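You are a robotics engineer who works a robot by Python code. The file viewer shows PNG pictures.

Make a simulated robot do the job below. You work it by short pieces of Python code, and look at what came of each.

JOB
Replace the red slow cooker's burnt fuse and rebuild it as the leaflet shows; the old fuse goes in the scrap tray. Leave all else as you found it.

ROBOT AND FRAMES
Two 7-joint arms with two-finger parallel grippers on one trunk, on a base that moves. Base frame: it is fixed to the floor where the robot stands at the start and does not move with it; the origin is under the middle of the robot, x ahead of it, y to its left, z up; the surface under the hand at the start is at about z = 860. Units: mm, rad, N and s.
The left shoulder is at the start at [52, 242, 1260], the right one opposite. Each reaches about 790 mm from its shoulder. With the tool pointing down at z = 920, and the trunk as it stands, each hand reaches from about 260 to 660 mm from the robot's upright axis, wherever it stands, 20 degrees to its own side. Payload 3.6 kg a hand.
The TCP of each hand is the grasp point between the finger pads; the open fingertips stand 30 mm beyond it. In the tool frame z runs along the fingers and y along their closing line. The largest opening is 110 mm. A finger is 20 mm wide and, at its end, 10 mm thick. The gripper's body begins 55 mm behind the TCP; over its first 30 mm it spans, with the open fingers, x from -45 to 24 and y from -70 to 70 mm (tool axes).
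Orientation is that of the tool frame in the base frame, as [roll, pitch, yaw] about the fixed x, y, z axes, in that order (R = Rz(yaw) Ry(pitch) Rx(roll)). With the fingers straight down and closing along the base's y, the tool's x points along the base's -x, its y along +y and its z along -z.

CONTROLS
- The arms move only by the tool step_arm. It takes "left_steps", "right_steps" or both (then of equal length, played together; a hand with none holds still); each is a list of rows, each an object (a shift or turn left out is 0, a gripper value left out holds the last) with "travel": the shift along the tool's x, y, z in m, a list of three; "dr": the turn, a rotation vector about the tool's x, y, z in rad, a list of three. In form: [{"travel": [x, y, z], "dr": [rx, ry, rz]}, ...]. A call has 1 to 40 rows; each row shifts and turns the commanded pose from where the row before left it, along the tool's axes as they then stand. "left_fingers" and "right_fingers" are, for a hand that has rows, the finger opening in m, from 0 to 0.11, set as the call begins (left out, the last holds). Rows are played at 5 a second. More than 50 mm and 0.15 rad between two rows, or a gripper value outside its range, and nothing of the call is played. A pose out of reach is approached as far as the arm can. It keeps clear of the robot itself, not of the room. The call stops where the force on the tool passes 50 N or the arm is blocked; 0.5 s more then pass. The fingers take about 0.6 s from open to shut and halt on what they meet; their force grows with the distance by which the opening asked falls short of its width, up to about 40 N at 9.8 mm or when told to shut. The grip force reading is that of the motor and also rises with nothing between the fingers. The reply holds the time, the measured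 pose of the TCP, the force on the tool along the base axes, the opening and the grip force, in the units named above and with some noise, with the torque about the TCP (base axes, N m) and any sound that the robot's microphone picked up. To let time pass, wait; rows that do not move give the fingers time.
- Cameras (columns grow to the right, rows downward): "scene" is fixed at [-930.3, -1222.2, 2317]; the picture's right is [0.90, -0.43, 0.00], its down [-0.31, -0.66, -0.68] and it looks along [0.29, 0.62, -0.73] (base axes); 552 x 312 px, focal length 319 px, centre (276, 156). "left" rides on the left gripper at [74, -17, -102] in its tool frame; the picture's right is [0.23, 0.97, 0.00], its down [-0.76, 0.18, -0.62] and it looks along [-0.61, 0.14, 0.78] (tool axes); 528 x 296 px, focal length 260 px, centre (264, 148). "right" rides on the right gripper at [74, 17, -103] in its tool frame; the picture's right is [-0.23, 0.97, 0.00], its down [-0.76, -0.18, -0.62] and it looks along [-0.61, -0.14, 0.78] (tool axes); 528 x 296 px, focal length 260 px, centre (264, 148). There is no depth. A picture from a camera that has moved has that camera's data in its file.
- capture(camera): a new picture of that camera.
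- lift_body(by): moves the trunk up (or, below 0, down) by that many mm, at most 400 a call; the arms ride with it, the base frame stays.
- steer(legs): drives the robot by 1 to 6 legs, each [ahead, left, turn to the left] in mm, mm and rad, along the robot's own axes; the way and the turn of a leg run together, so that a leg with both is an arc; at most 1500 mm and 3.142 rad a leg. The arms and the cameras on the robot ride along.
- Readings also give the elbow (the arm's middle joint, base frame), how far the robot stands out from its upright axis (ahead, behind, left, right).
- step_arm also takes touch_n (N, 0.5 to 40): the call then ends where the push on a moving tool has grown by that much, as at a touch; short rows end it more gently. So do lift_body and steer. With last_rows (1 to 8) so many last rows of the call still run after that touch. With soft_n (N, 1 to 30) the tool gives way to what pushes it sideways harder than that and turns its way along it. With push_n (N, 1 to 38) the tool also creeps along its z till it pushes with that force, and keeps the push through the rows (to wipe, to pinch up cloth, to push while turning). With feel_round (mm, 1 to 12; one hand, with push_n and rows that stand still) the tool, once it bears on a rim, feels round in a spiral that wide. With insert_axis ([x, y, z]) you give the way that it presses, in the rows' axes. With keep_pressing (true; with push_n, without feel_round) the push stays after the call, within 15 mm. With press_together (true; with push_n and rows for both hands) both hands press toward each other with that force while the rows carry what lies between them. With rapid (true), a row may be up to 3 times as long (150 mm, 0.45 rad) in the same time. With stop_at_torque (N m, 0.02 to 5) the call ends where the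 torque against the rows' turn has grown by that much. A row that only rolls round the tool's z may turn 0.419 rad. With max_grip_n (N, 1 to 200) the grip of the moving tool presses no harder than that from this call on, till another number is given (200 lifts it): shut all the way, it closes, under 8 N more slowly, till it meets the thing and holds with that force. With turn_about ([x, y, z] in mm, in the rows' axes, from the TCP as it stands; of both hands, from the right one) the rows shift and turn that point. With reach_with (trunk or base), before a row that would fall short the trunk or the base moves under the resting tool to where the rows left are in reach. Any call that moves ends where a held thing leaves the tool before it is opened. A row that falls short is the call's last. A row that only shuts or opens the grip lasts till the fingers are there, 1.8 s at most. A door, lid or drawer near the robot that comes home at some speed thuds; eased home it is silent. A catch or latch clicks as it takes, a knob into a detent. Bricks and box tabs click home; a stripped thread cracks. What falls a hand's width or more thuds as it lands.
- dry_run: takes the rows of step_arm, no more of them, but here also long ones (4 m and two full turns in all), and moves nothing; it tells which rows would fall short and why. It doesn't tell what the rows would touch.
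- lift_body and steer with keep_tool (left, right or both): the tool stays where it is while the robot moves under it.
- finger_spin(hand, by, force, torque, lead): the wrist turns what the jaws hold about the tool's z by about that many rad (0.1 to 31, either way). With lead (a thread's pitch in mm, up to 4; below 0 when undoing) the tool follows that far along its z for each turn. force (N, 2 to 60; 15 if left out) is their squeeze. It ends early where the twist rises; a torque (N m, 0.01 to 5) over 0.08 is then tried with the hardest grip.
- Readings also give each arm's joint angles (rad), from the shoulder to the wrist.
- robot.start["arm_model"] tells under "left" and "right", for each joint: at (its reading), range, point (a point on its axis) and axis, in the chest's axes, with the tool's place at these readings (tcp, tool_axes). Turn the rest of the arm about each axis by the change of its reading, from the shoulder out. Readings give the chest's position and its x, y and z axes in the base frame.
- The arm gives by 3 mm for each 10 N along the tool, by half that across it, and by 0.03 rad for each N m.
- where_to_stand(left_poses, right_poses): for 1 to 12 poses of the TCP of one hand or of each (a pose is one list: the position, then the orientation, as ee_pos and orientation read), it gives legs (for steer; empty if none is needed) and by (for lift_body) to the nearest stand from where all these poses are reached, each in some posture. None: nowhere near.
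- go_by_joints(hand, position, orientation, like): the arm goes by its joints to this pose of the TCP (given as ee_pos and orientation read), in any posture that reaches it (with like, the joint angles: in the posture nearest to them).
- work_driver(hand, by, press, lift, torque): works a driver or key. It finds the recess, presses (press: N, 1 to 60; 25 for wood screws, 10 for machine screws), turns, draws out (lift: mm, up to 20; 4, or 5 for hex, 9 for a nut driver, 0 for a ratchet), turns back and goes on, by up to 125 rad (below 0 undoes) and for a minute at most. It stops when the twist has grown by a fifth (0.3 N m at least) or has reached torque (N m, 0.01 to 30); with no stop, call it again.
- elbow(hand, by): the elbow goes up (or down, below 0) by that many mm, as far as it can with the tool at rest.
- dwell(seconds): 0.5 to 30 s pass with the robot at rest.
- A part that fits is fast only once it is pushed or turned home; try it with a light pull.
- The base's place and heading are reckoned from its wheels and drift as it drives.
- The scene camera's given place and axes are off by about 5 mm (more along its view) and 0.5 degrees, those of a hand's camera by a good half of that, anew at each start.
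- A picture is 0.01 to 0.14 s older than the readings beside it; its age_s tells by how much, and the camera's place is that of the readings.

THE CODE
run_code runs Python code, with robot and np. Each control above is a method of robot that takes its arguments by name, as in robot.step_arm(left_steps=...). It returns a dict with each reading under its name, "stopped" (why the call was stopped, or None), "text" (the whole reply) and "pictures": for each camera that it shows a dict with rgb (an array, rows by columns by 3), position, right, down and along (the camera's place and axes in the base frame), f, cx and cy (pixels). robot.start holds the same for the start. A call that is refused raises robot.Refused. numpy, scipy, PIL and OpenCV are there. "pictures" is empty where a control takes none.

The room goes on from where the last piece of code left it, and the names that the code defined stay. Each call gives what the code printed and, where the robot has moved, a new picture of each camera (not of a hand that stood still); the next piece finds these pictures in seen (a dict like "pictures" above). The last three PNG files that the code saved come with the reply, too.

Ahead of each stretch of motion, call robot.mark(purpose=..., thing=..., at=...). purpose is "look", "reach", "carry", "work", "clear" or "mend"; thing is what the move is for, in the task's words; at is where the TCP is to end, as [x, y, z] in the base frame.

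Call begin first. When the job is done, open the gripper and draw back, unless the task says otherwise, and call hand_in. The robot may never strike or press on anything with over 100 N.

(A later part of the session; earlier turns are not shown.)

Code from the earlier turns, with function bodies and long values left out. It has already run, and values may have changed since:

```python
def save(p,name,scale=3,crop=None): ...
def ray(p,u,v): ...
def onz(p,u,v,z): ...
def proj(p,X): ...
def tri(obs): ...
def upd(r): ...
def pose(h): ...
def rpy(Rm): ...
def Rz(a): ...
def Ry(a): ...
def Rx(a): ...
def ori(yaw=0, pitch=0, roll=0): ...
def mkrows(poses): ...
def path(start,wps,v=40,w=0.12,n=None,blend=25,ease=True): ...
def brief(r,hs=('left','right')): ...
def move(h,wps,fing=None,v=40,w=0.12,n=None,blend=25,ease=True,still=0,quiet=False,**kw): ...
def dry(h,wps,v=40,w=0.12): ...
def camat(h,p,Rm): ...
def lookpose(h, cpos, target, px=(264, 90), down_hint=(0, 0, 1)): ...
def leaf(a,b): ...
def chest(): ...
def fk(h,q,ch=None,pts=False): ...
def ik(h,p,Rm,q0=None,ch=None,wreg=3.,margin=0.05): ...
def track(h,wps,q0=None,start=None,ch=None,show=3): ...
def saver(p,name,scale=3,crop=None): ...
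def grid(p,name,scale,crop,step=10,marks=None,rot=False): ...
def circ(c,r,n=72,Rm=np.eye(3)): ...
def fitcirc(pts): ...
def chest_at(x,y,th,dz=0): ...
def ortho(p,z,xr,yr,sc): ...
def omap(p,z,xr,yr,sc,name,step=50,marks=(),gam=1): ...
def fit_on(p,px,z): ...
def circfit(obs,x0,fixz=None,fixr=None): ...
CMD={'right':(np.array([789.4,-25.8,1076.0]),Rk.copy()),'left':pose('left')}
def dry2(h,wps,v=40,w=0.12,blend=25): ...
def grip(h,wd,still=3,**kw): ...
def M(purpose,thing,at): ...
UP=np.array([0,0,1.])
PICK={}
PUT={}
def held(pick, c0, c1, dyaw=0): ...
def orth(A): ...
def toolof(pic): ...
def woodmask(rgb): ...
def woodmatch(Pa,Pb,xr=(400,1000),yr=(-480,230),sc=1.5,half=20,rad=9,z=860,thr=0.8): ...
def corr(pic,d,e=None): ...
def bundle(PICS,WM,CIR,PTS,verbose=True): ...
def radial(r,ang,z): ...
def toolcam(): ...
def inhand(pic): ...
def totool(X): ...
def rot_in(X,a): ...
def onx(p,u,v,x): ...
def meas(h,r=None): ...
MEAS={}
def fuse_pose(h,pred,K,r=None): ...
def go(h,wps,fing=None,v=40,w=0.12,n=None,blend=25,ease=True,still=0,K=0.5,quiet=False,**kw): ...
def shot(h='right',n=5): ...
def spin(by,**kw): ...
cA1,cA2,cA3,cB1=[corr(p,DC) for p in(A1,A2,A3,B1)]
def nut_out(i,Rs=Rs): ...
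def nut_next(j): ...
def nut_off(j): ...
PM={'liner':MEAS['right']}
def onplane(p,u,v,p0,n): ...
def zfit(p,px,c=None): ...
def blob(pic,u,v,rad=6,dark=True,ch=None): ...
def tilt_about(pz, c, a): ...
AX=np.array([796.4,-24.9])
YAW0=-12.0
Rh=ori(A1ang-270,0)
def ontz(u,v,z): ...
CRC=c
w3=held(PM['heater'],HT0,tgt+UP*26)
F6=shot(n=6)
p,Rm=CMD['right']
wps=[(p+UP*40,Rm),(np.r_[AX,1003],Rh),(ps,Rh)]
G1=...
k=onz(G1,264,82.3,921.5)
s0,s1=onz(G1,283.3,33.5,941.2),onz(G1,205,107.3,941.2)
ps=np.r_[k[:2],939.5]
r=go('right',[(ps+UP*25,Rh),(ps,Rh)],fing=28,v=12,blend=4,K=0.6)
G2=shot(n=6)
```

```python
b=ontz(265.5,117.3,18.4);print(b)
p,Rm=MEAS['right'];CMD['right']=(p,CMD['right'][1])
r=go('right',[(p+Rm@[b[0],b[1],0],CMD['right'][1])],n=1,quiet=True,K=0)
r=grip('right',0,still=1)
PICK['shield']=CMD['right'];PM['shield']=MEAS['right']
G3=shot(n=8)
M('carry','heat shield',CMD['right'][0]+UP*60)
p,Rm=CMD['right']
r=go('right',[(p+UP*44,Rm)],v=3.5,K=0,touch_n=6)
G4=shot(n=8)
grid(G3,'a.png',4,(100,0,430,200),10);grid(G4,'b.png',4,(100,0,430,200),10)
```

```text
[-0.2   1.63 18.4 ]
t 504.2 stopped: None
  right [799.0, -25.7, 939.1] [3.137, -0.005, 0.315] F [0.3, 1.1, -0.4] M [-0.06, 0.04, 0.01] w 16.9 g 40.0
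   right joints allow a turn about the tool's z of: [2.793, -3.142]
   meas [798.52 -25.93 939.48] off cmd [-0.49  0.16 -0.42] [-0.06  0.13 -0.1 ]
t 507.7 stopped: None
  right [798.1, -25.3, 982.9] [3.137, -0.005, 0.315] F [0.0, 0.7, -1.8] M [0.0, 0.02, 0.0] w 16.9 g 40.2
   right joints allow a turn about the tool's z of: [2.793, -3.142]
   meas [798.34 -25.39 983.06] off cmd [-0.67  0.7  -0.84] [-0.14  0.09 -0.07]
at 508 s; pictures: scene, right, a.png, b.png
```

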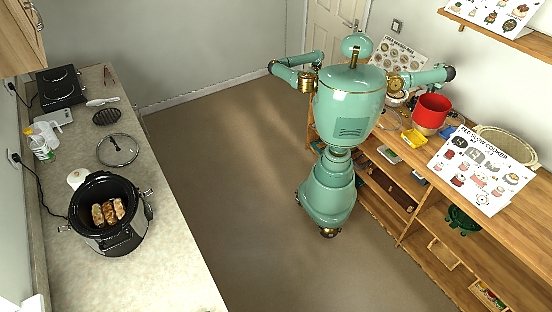

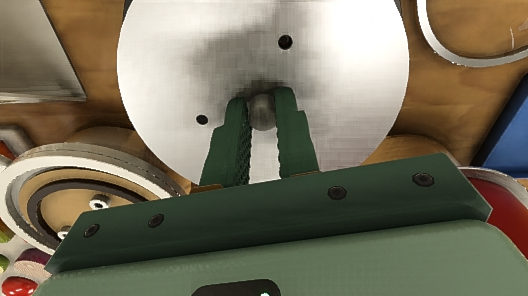

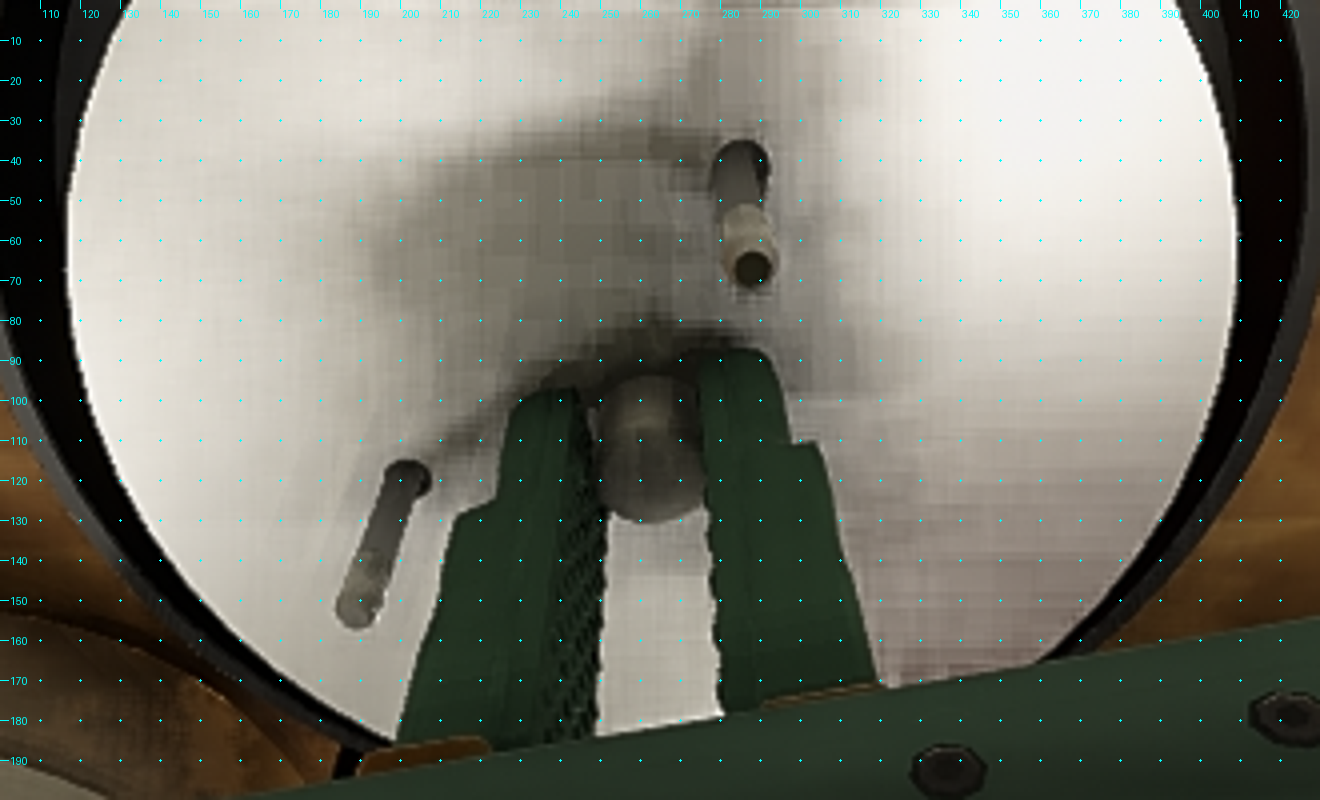

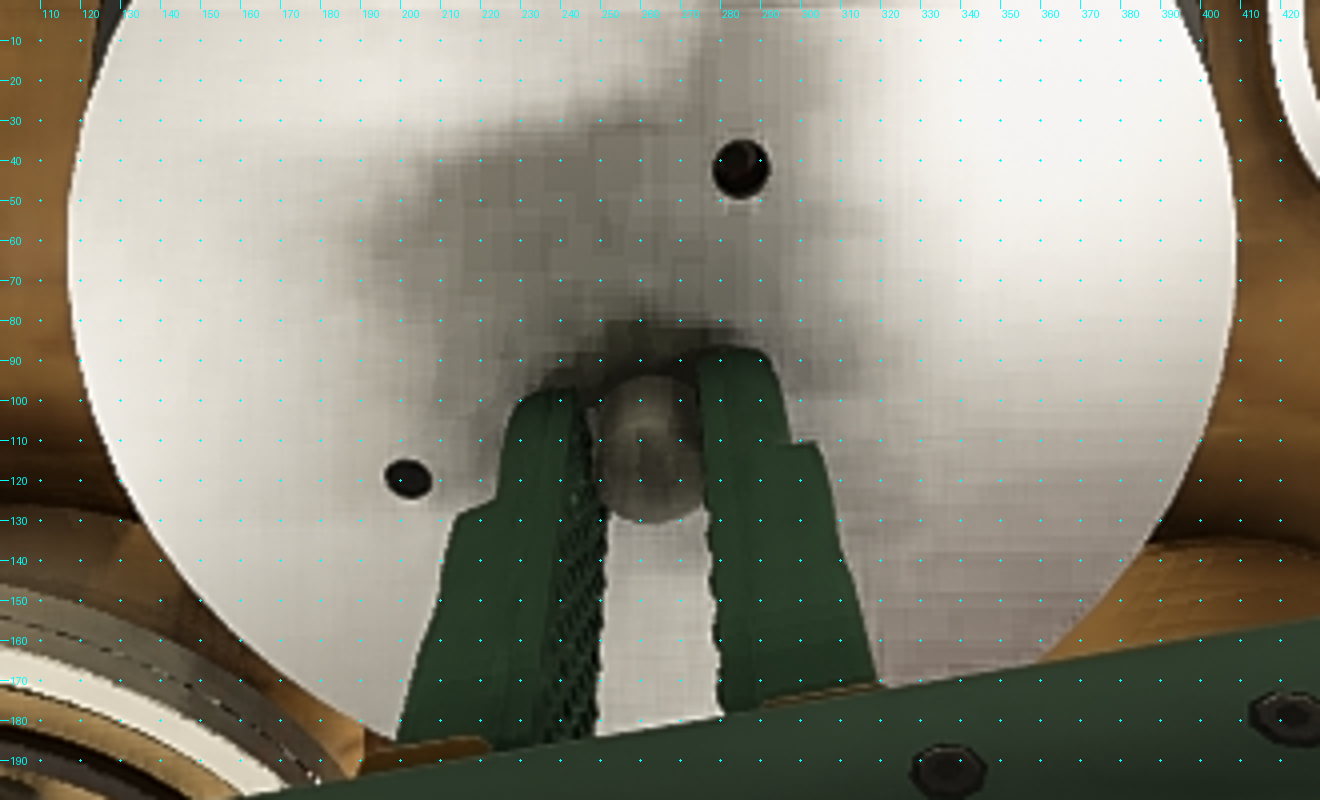

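```python
p,Rm=CMD['right']
t=np.r_[CRC[:2]+[1.5,-1.0],1000]
wps=[(p+UP*18,Rm),(t,Rm),(t-UP*16,Rm)]
if dry2('right',wps):
    M('carry','heat shield',t-UP*29)
    r=go('right',wps,v=25,blend=8,K=0.7)
    r=go('right',[(t-UP*36,Rm)],v=2.5,ease=False,touch_n=2.5)
    p,Rm=CMD['right']
    if r['bad']: r=go('right',[(p-UP*0.6,Rm)],n=1,still=1,K=0)
    G5=shot(n=6);save(G5,'a.png',2.5)
```

```text
t 510.6 stopped: None
  right [642.6, 124.0, 981.1] [3.138, 0.003, 0.314] F [-0.2, 0.9, -2.2] M [-0.01, -0.01, 0.02] w 16.9 g 40.7
   right joints allow a turn about the tool's z of: [2.094, -3.84]
   meas [641.58 123.94 981.52] off cmd [-0.68  0.78 -2.48] [-0.02 -0.32  0.02]
t 512.1 stopped: stopped in row 5 (right hand): the force on the tool changed by as much as was asked; the commanded pose now lies on the row's line, as far along as the tool got
  right [641.3, 122.9, 974.7] [3.137, 0.001, 0.314] F [0.7, 0.2, -2.4] M [-0.01, -0.03, 0.02] w 16.9 g 40.2
   right joints allow a turn about the tool's z of: [1.92, -3.84] | stopped in row 5 (right hand): the force on the tool changed by as much as was asked; the commanded pose now lies on the row's line, as far along as the tool got
   meas [641.98 122.8  974.83] off cmd [-0.28 -0.36 10.83] [-0.08 -0.24  0.02]
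t 512.6 stopped: None
  right [640.3, 122.1, 975.8] [3.137, 0.001, 0.316] F [-0.1, -0.2, -1.1] M [-0.02, -0.01, 0.03] w 16.9 g 39.9
   right joints allow a turn about the tool's z of: [1.92, -4.014]
   meas [640.5  122.13 975.13] off cmd [-1.49 -0.68  0.9 ] [ 0.07  0.06 -0.08]
at 513 s; pictures: scene, right, a.png
```

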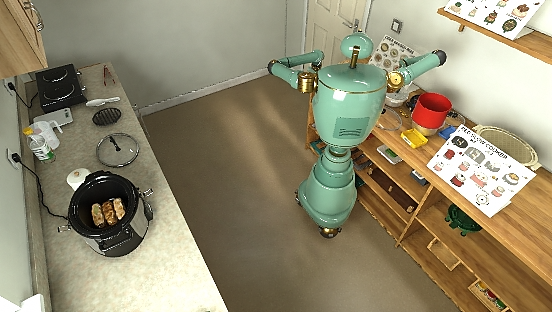

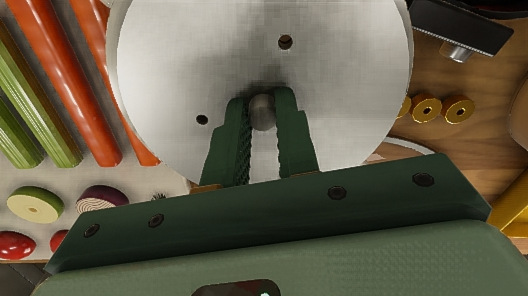

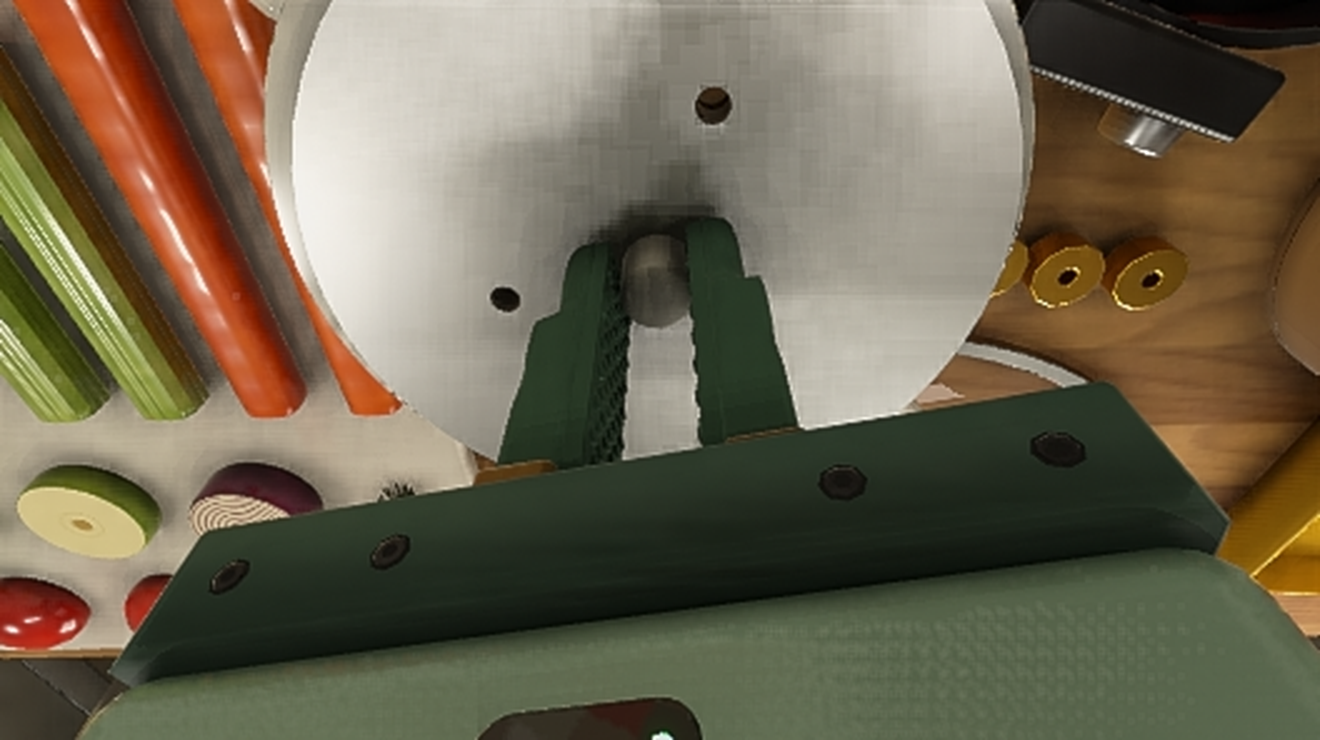

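```python
PUT['shield']=MEAS['right']
p,Rm=CMD['right']
M('clear','heat shield',p+UP*35)
r=grip('right',34,still=2,quiet=True)
G6=shot(n=6)
Rn=ori(-180+YAW0,0)
pf=np.r_[AX+[0,0],985]
wps=[(p+UP*36,Rm),(np.r_[AX,1005],Rn),(pf,Rn)]
if dry2('right',wps):
    M('reach','burnt fuse',np.r_[AX,915])
    r=go('right',wps,v=28,blend=12,K=0.7,fing=None)
    H1=shot(n=10);grid(H1,'a.png',5,(120,0,420,200),10,marks=[radial(40,YAW0+a,941.2) for a in(0,120,240)])
    grid(H1,'b.png',14,(220,30,310,120),5)
```

```text
t 516.1 stopped: None
  right [794.8, -25.6, 984.8] [-3.141, -0.006, -0.211] F [0.6, 0.1, 0.3] M [-0.04, -0.05, 0.0] w 33.5 g 0.0
   right joints allow a turn about the tool's z of: [2.269, -3.665]
   meas [795.11 -25.45 984.38] off cmd [-1.29 -0.55 -0.62] [0.1  0.28 0.12]
at 516 s; pictures: scene, right, a.png, b.png
```

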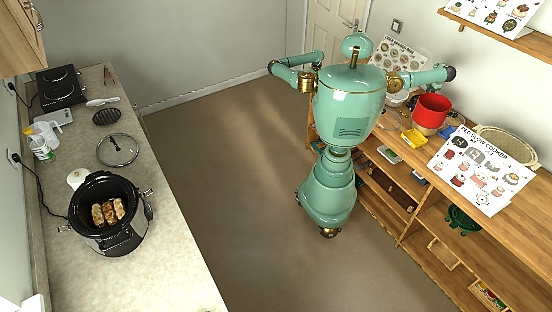

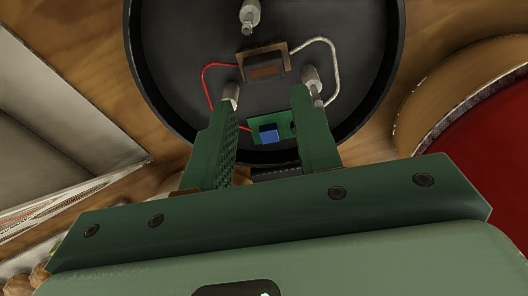

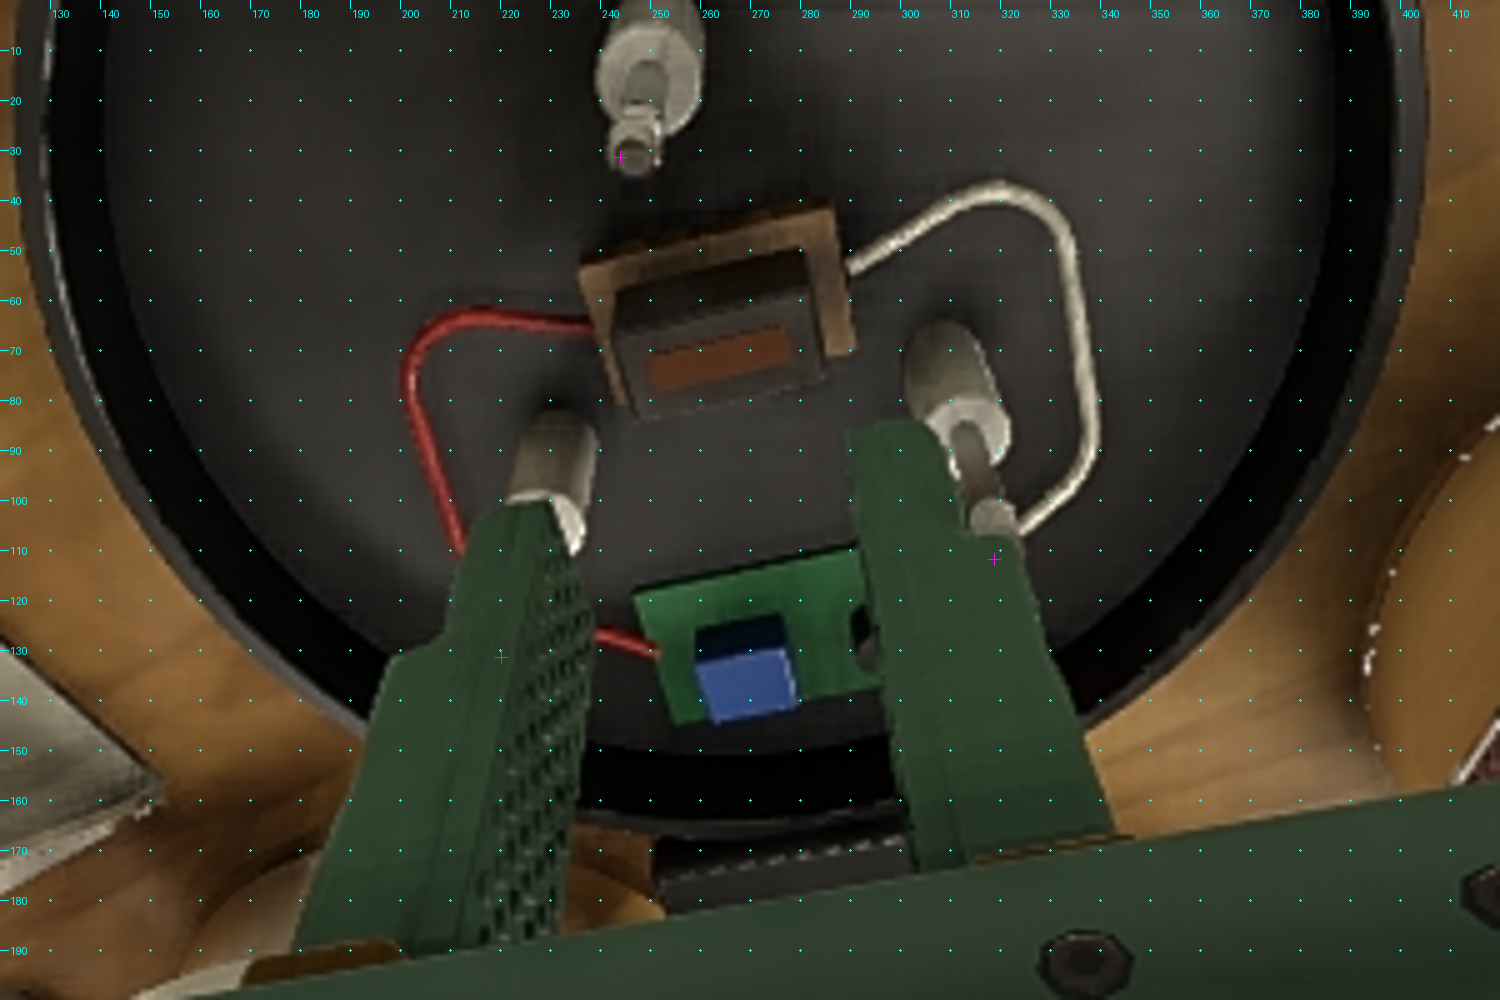

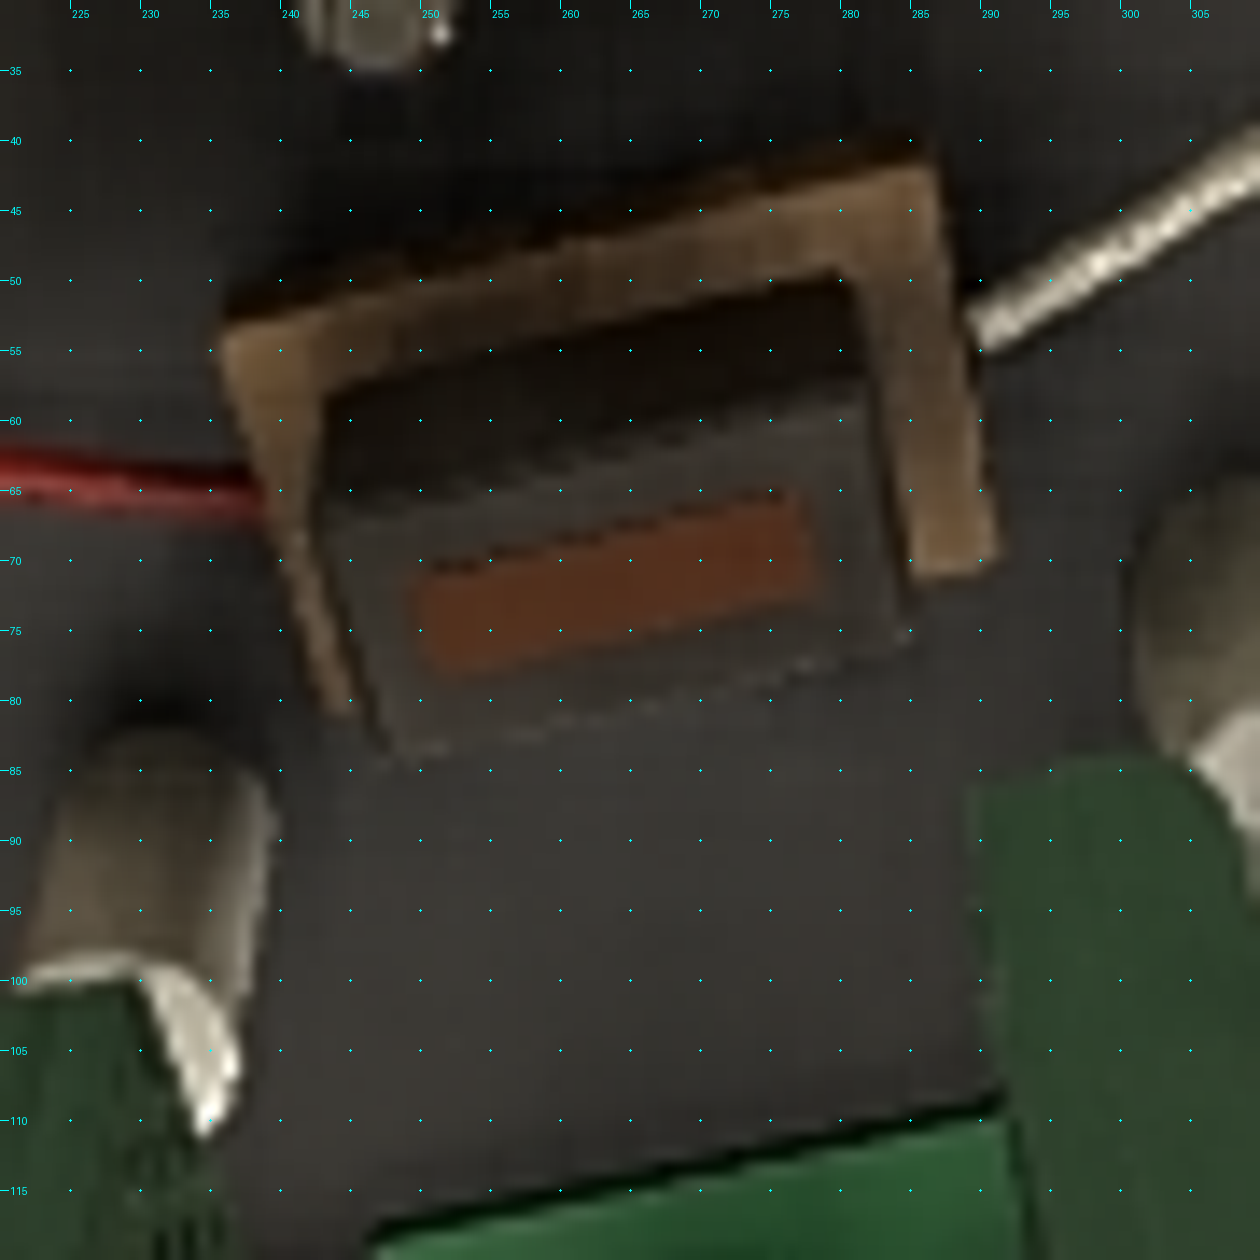

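```python
ft=[(242.7,67.5),(282,58.3),(285,76),(247.5,84.7)];sk=[(236,54),(286.5,41.5),(291.3,70),(243,81.5)]
def rectinfo(P):
    P=np.array(P);e1=(P[1]-P[0]+P[2]-P[3])/2;e2=(P[3]-P[0]+P[2]-P[1])/2
    return P.mean(0),round(np.linalg.norm(e1),2),round(np.linalg.norm(e2),2),round(np.degrees(np.arctan2(e1[1],e1[0])),1)
for z in(895,898,901,904): print('top',rectinfo([onz(H1,u,v,z) for u,v in ft]))
for z in(874,877,880,883): print('socket',rectinfo([onz(H1,u,v,z) for u,v in sk]),onz(H1,262,54,z))
print('stud',onz(H1,246.7,31.3,941.2),'post top',onz(H1,249.5,16,903.5),onz(H1,313,86.5,903.5))
print('new fuse',[onz(cA2,u,v,z) for u,v,z in[(497,58,880),(512,55.5,880),(515,77.5,880),(500,80.5,880)]])
grid(cA2,'a.png',16,(475,40,528,95),5)
```

```text
top (array([793.54, -25.39, 895.  ]), np.float64(31.03), np.float64(14.49), np.float64(-101.8))
top (array([794.62, -25.91, 898.  ]), np.float64(30.56), np.float64(14.27), np.float64(-101.8))
top (array([795.7 , -26.43, 901.  ]), np.float64(30.09), np.float64(14.05), np.float64(-101.8))
top (array([796.78, -26.95, 904.  ]), np.float64(29.62), np.float64(13.83), np.float64(-101.8))
socket (array([793.64, -25.19, 874.  ]), np.float64(43.18), np.float64(24.5), np.float64(-101.5)) [800.64 -26.73 874.  ]
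socket (array([794.61, -25.67, 877.  ]), np.float64(42.58), np.float64(24.16), np.float64(-101.5)) [801.52 -27.18 877.  ]
socket (array([795.59, -26.14, 880.  ]), np.float64(41.99), np.float64(23.83), np.float64(-101.5)) [802.4  -27.63 880.  ]
socket (array([796.56, -26.61, 883.  ]), np.float64(41.4), np.float64(23.49), np.float64(-101.5)) [803.28 -28.08 883.  ]
stud [835.02 -34.59 941.2 ] post top [835.27 -34.46 903.5 ] [769.66 -56.27 903.5 ]
new fuse [array([ 768.05, -326.97,  880.  ]), array([ 767.09, -345.33,  880.  ]), array([ 736.78, -349.93,  880.  ]), array([ 736.86, -331.23,  880.  ])]
at 516 s; pictures: a.png
```

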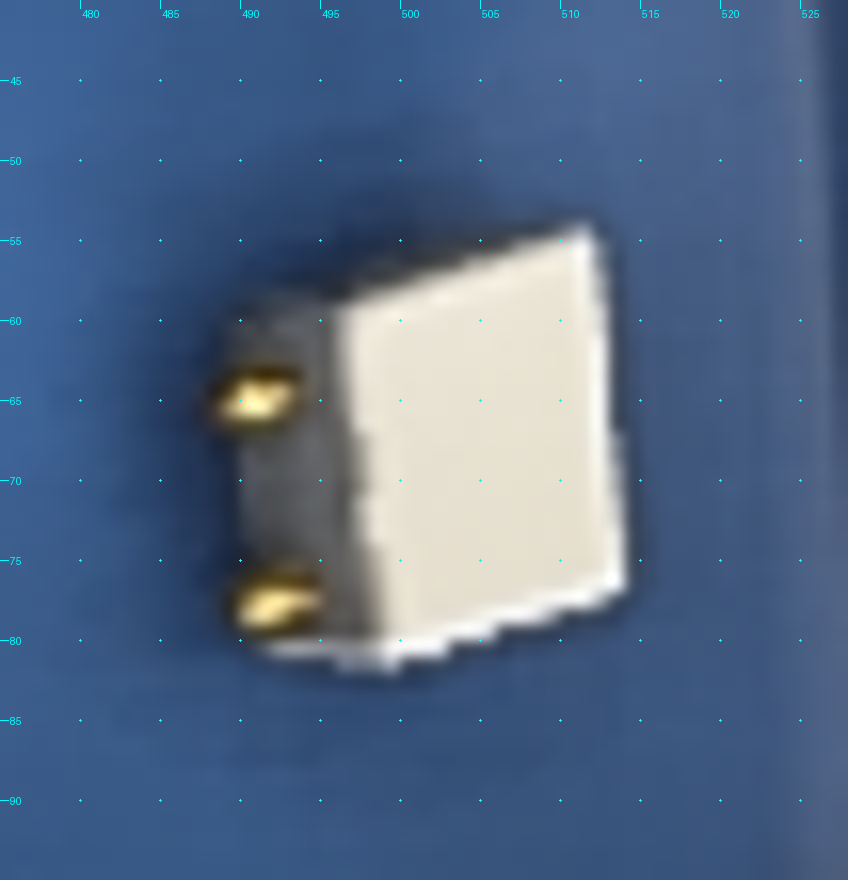

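```python
FC=np.array([795.9,-26.4,901.]);YAW0=-11.8;Rn=ori(-180+YAW0,0)
CMD['right']=MEAS['right']
pf=np.r_[FC[:2],916]
r=go('right',[(pf+UP*40,Rn),(pf+UP*22,Rn)],fing=38,v=15,blend=4,K=0.7)
H2=shot(n=8);grid(H2,'a.png',8,(190,30,340,170),10,marks=[FC]+[radial(40,YAW0+a,941.2) for a in(0,120,240)])
```

```text
t 517.5 stopped: None
  right [796.4, -26.3, 938.9] [-3.14, -0.002, -0.204] F [0.5, -0.3, 0.5] M [0.03, 0.02, -0.04] w 37.7 g 0.1
   right joints allow a turn about the tool's z of: [2.269, -3.665]
   meas [797.07 -25.82 938.59] off cmd [1.17 0.58 0.59] [ 0.05  0.1  -0.14]
at 517 s; pictures: scene, right, a.png
```

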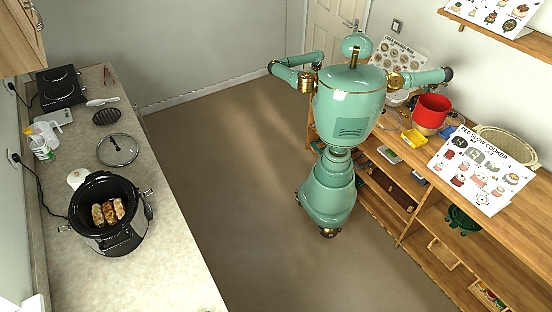

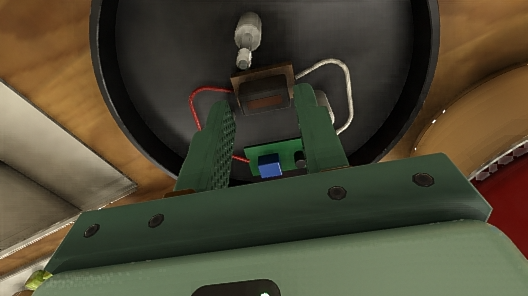

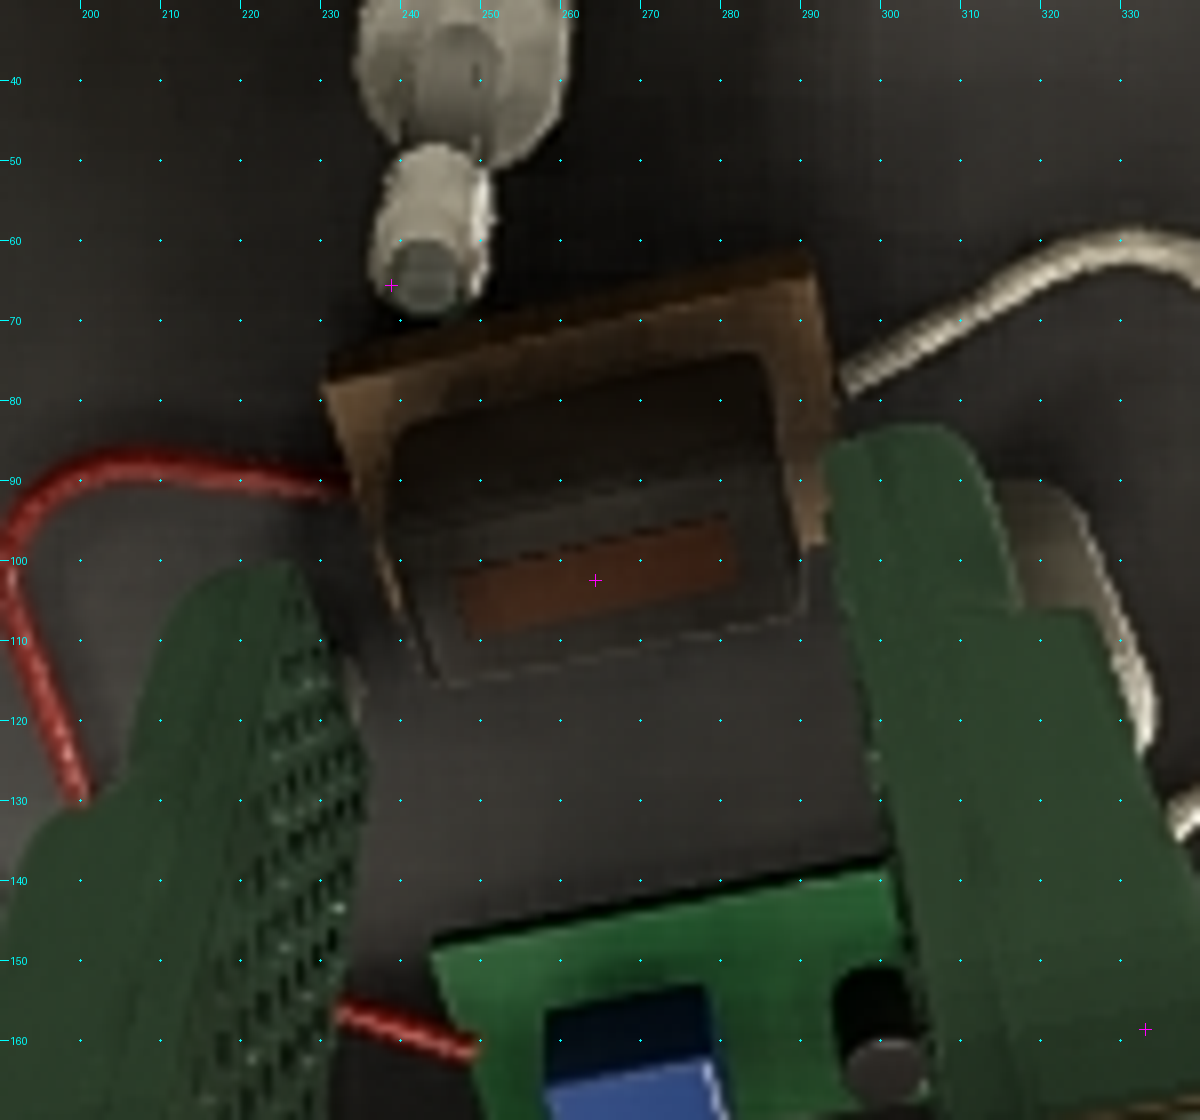

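```python
print(tri([(H1,263.8,71.5),(H2,264.6,102)]),onz(H2,264.6,102,901))
print(rectinfo([onz(H2,u,v,881) for u,v in[(230,78),(292,64.7),(296,97.5),(240.5,110)]]))
FC=onz(H2,264.6,102,901)
pf=np.r_[FC[:2],916]
CMD['right']=MEAS['right']
r=go('right',[(pf,Rn)],v=6,touch_n=3,K=0.6)
H3=shot(n=6)
r=grip('right',0,still=1)
PICK['fuse']=CMD['right'];PM['fuse']=MEAS['right']
H4=shot(n=8)
M('work','burnt fuse',pf+UP*12)
p,Rm=CMD['right']
r=go('right',[(p+UP*5,Rm)],n=5,ease=False,still=2,K=0,touch_n=20)
H5=shot(n=8)
grid(H4,'a.png',5,(150,0,400,190),10);grid(H5,'b.png',5,(150,0,400,190),10)
```

```text
(array([795.26, -26.07, 898.88]), [array([ 0.2, -0. ]), array([-0.2,  0. ])]) [796.25 -26.66 901.  ]
(array([796.14, -26.38, 881.  ]), np.float64(41.4), np.float64(24.49), np.float64(-101.5))
t 519.2 stopped: None
  right [796.2, -27.1, 916.1] [-3.141, -0.004, -0.204] F [0.6, -0.1, 1.2] M [0.04, -0.01, -0.02] w 37.7 g 0.1
   right joints allow a turn about the tool's z of: [2.269, -3.665]
   meas [796.34 -27.11 917.04] off cmd [ 0.09 -0.45  1.04] [ 0.06  0.17 -0.17]
t 519.7 stopped: None
  right [797.2, -27.4, 917.2] [3.138, 0.005, -0.209] F [1.0, 2.1, 1.7] M [0.11, -0.04, -0.05] w 30.6 g 39.2
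   right joints allow a turn about the tool's z of: [2.269, -3.665]
   meas [796.86 -27.07 917.27] off cmd [ 0.55 -0.14  0.65] [-0.24 -0.37  0.22]
t 521.3 stopped: None
  right [796.5, -27.2, 919.4] [3.134, 0.005, -0.207] F [-1.4, 0.2, -6.0] M [0.01, 0.05, -0.02] w 30.6 g 39.9
   right joints allow a turn about the tool's z of: [2.269, -3.665]
   meas [796.33 -27.66 919.08] off cmd [ 0.02 -0.73 -2.54] [-0.46 -0.4   0.18]
at 521 s; pictures: scene, right, a.png, b.png
```

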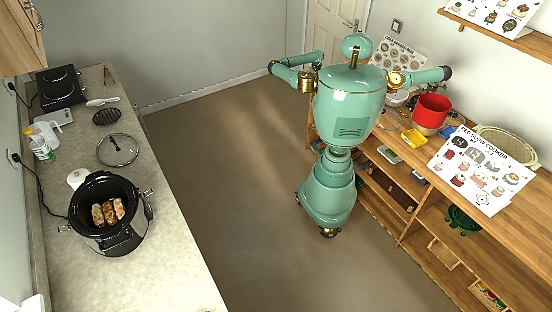

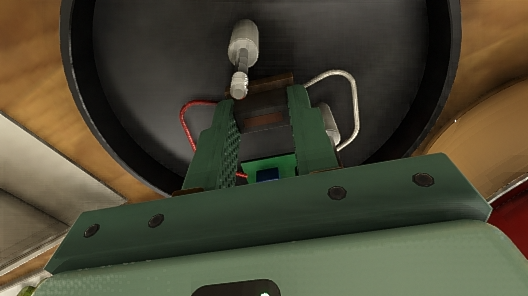

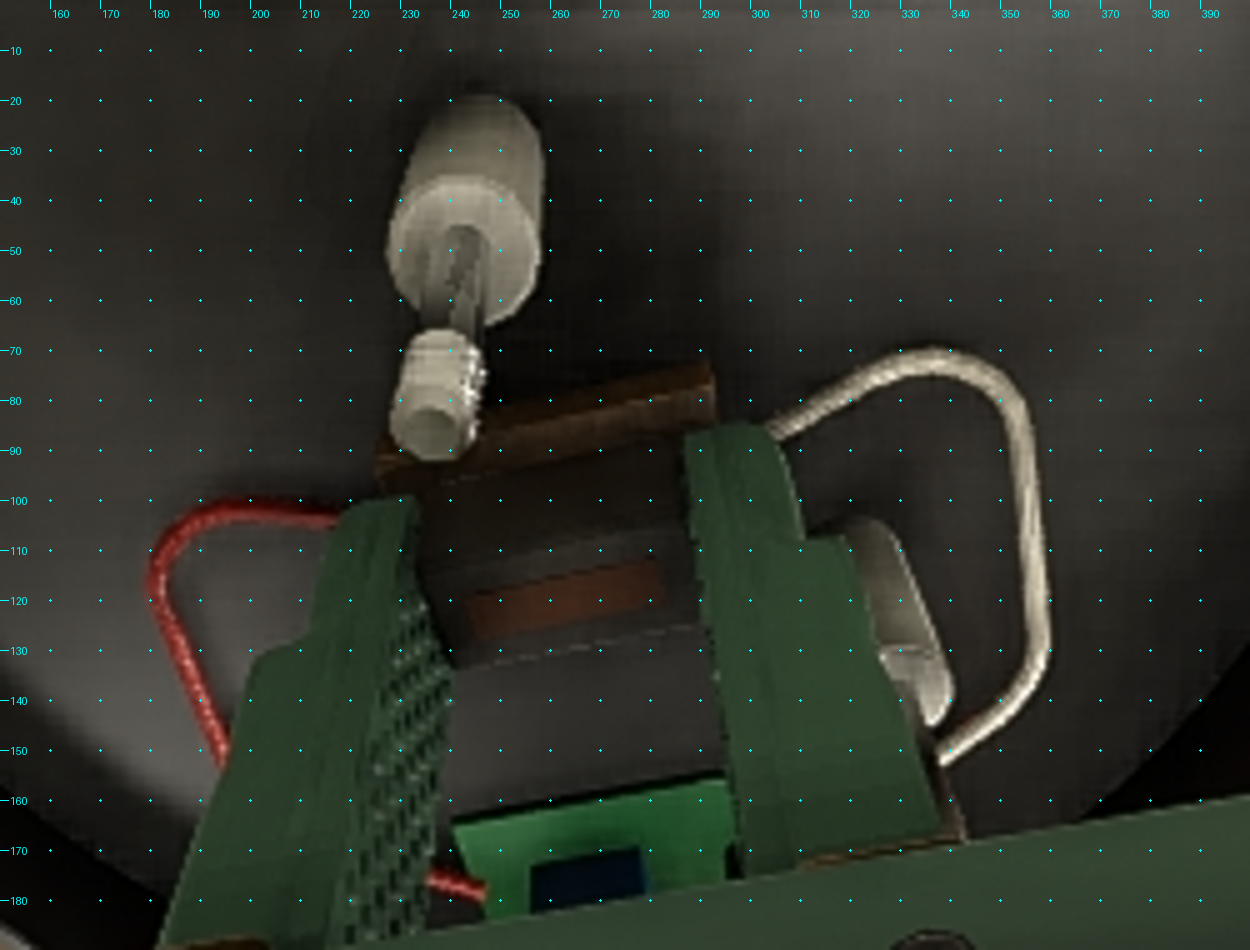

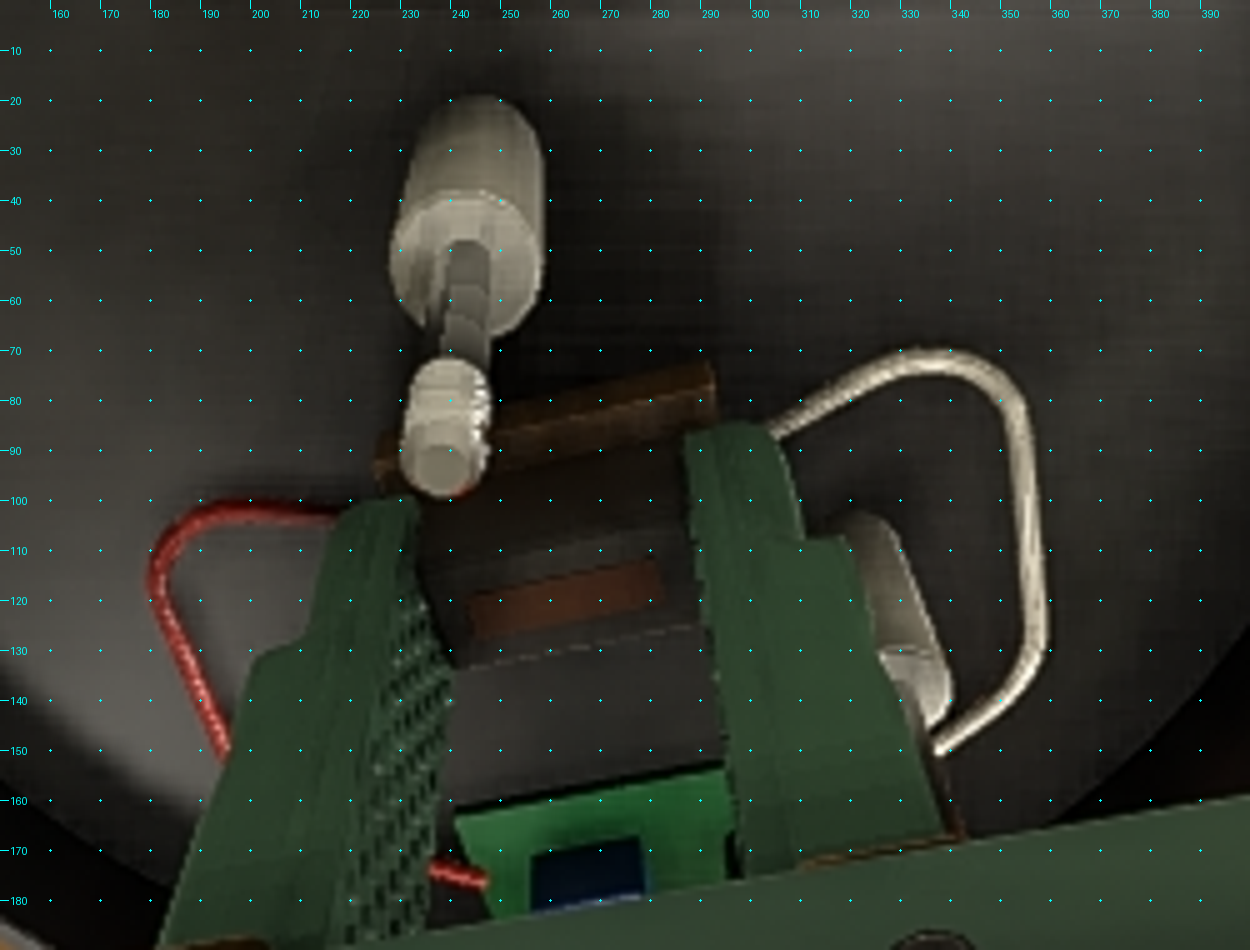

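```python
p,Rm=CMD['right']
r=go('right',[(p+UP*5,Rm)],n=1,ease=False,still=4,K=0)
H6=shot(n=8)
grid(H6,'a.png',5,(150,0,400,190),10)
```

```text
t 522.4 stopped: None
  right [796.7, -27.4, 924.7] [3.134, 0.003, -0.207] F [-0.4, -1.3, -5.4] M [-0.04, -0.02, 0.0] w 30.6 g 39.8
   right joints allow a turn about the tool's z of: [2.269, -3.665]
   meas [796.76 -26.87 924.23] off cmd [ 0.46  0.06 -2.4 ] [-0.45 -0.29  0.18]
at 522 s; pictures: scene, right, a.png
```

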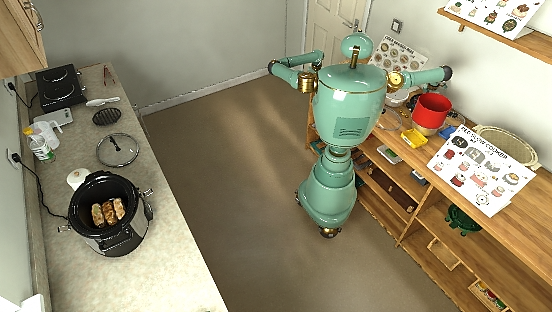

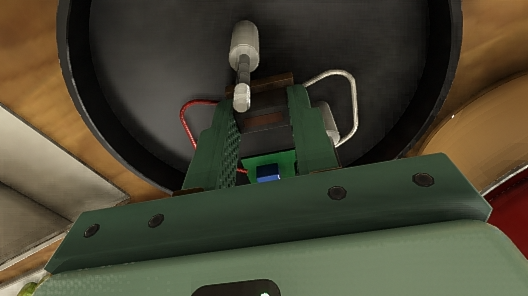

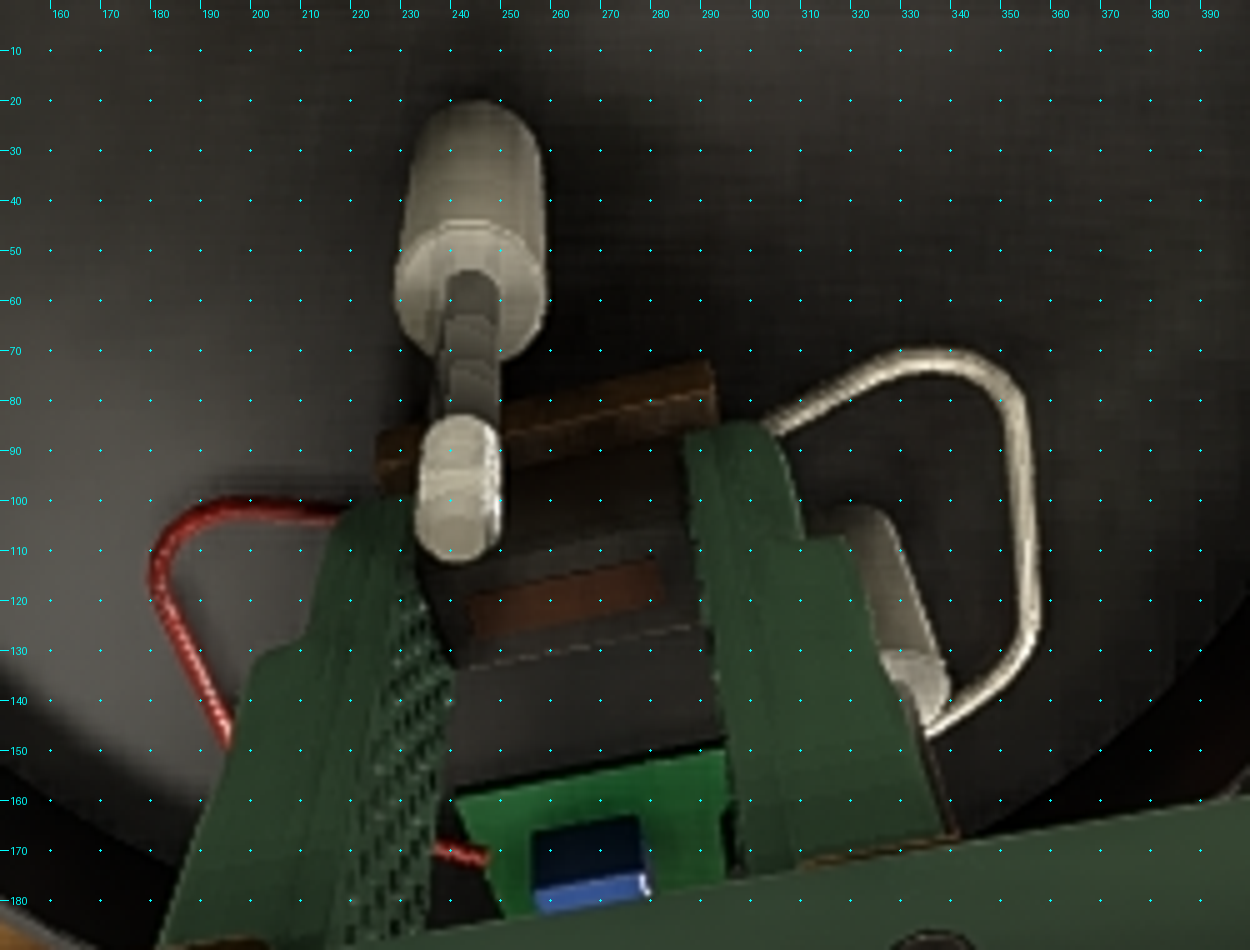

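```python
p0,R0=PICK['fuse']
r=go('right',[(p0+UP*0.8,R0)],n=4,ease=False,still=2,K=0)
H7=shot(n=4)
def rock(deg,n,piv=(0,15,36),**kw):
    p,Rm=CMD['right'];c=p+Rm@np.array(piv,float)
    wps=[tilt_about((p,Rm),c,deg*(i+1)/n) for i in range(n)]
    return go('right',wps,n=n,ease=False,blend=0,K=0,**kw)
r=rock(6,8,still=2,stop_at_torque=0.5)
H8=shot(n=6)
grid(H7,'a.png',4,(150,0,400,190),10);grid(H8,'b.png',5,(150,0,400,190),10)
```

```text
t 523.7 stopped: None
  right [796.3, -25.4, 918.5] [3.135, 0.001, -0.206] F [2.0, -2.2, 1.6] M [-0.08, -0.08, 0.04] w 30.6 g 40.3
   right joints allow a turn about the tool's z of: [2.269, -3.665]
   meas [796.24 -25.68 918.54] off cmd [-0.06  1.25  1.11] [-0.46 -0.18  0.14]
t 526.0 stopped: None
  right [795.1, -30.7, 918.4] [-3.039, 0.0, -0.204] F [3.0, -0.2, -1.0] M [-0.04, -0.09, -0.04] w 30.8 g 40.1
   right joints allow a turn about the tool's z of: [2.269, -3.665]
   meas [794.45 -30.82 918.11] off cmd [-1.07 -0.13 -0.68] [-0.12 -0.17  0.07]
at 526 s; pictures: scene, right, a.png, b.png
```

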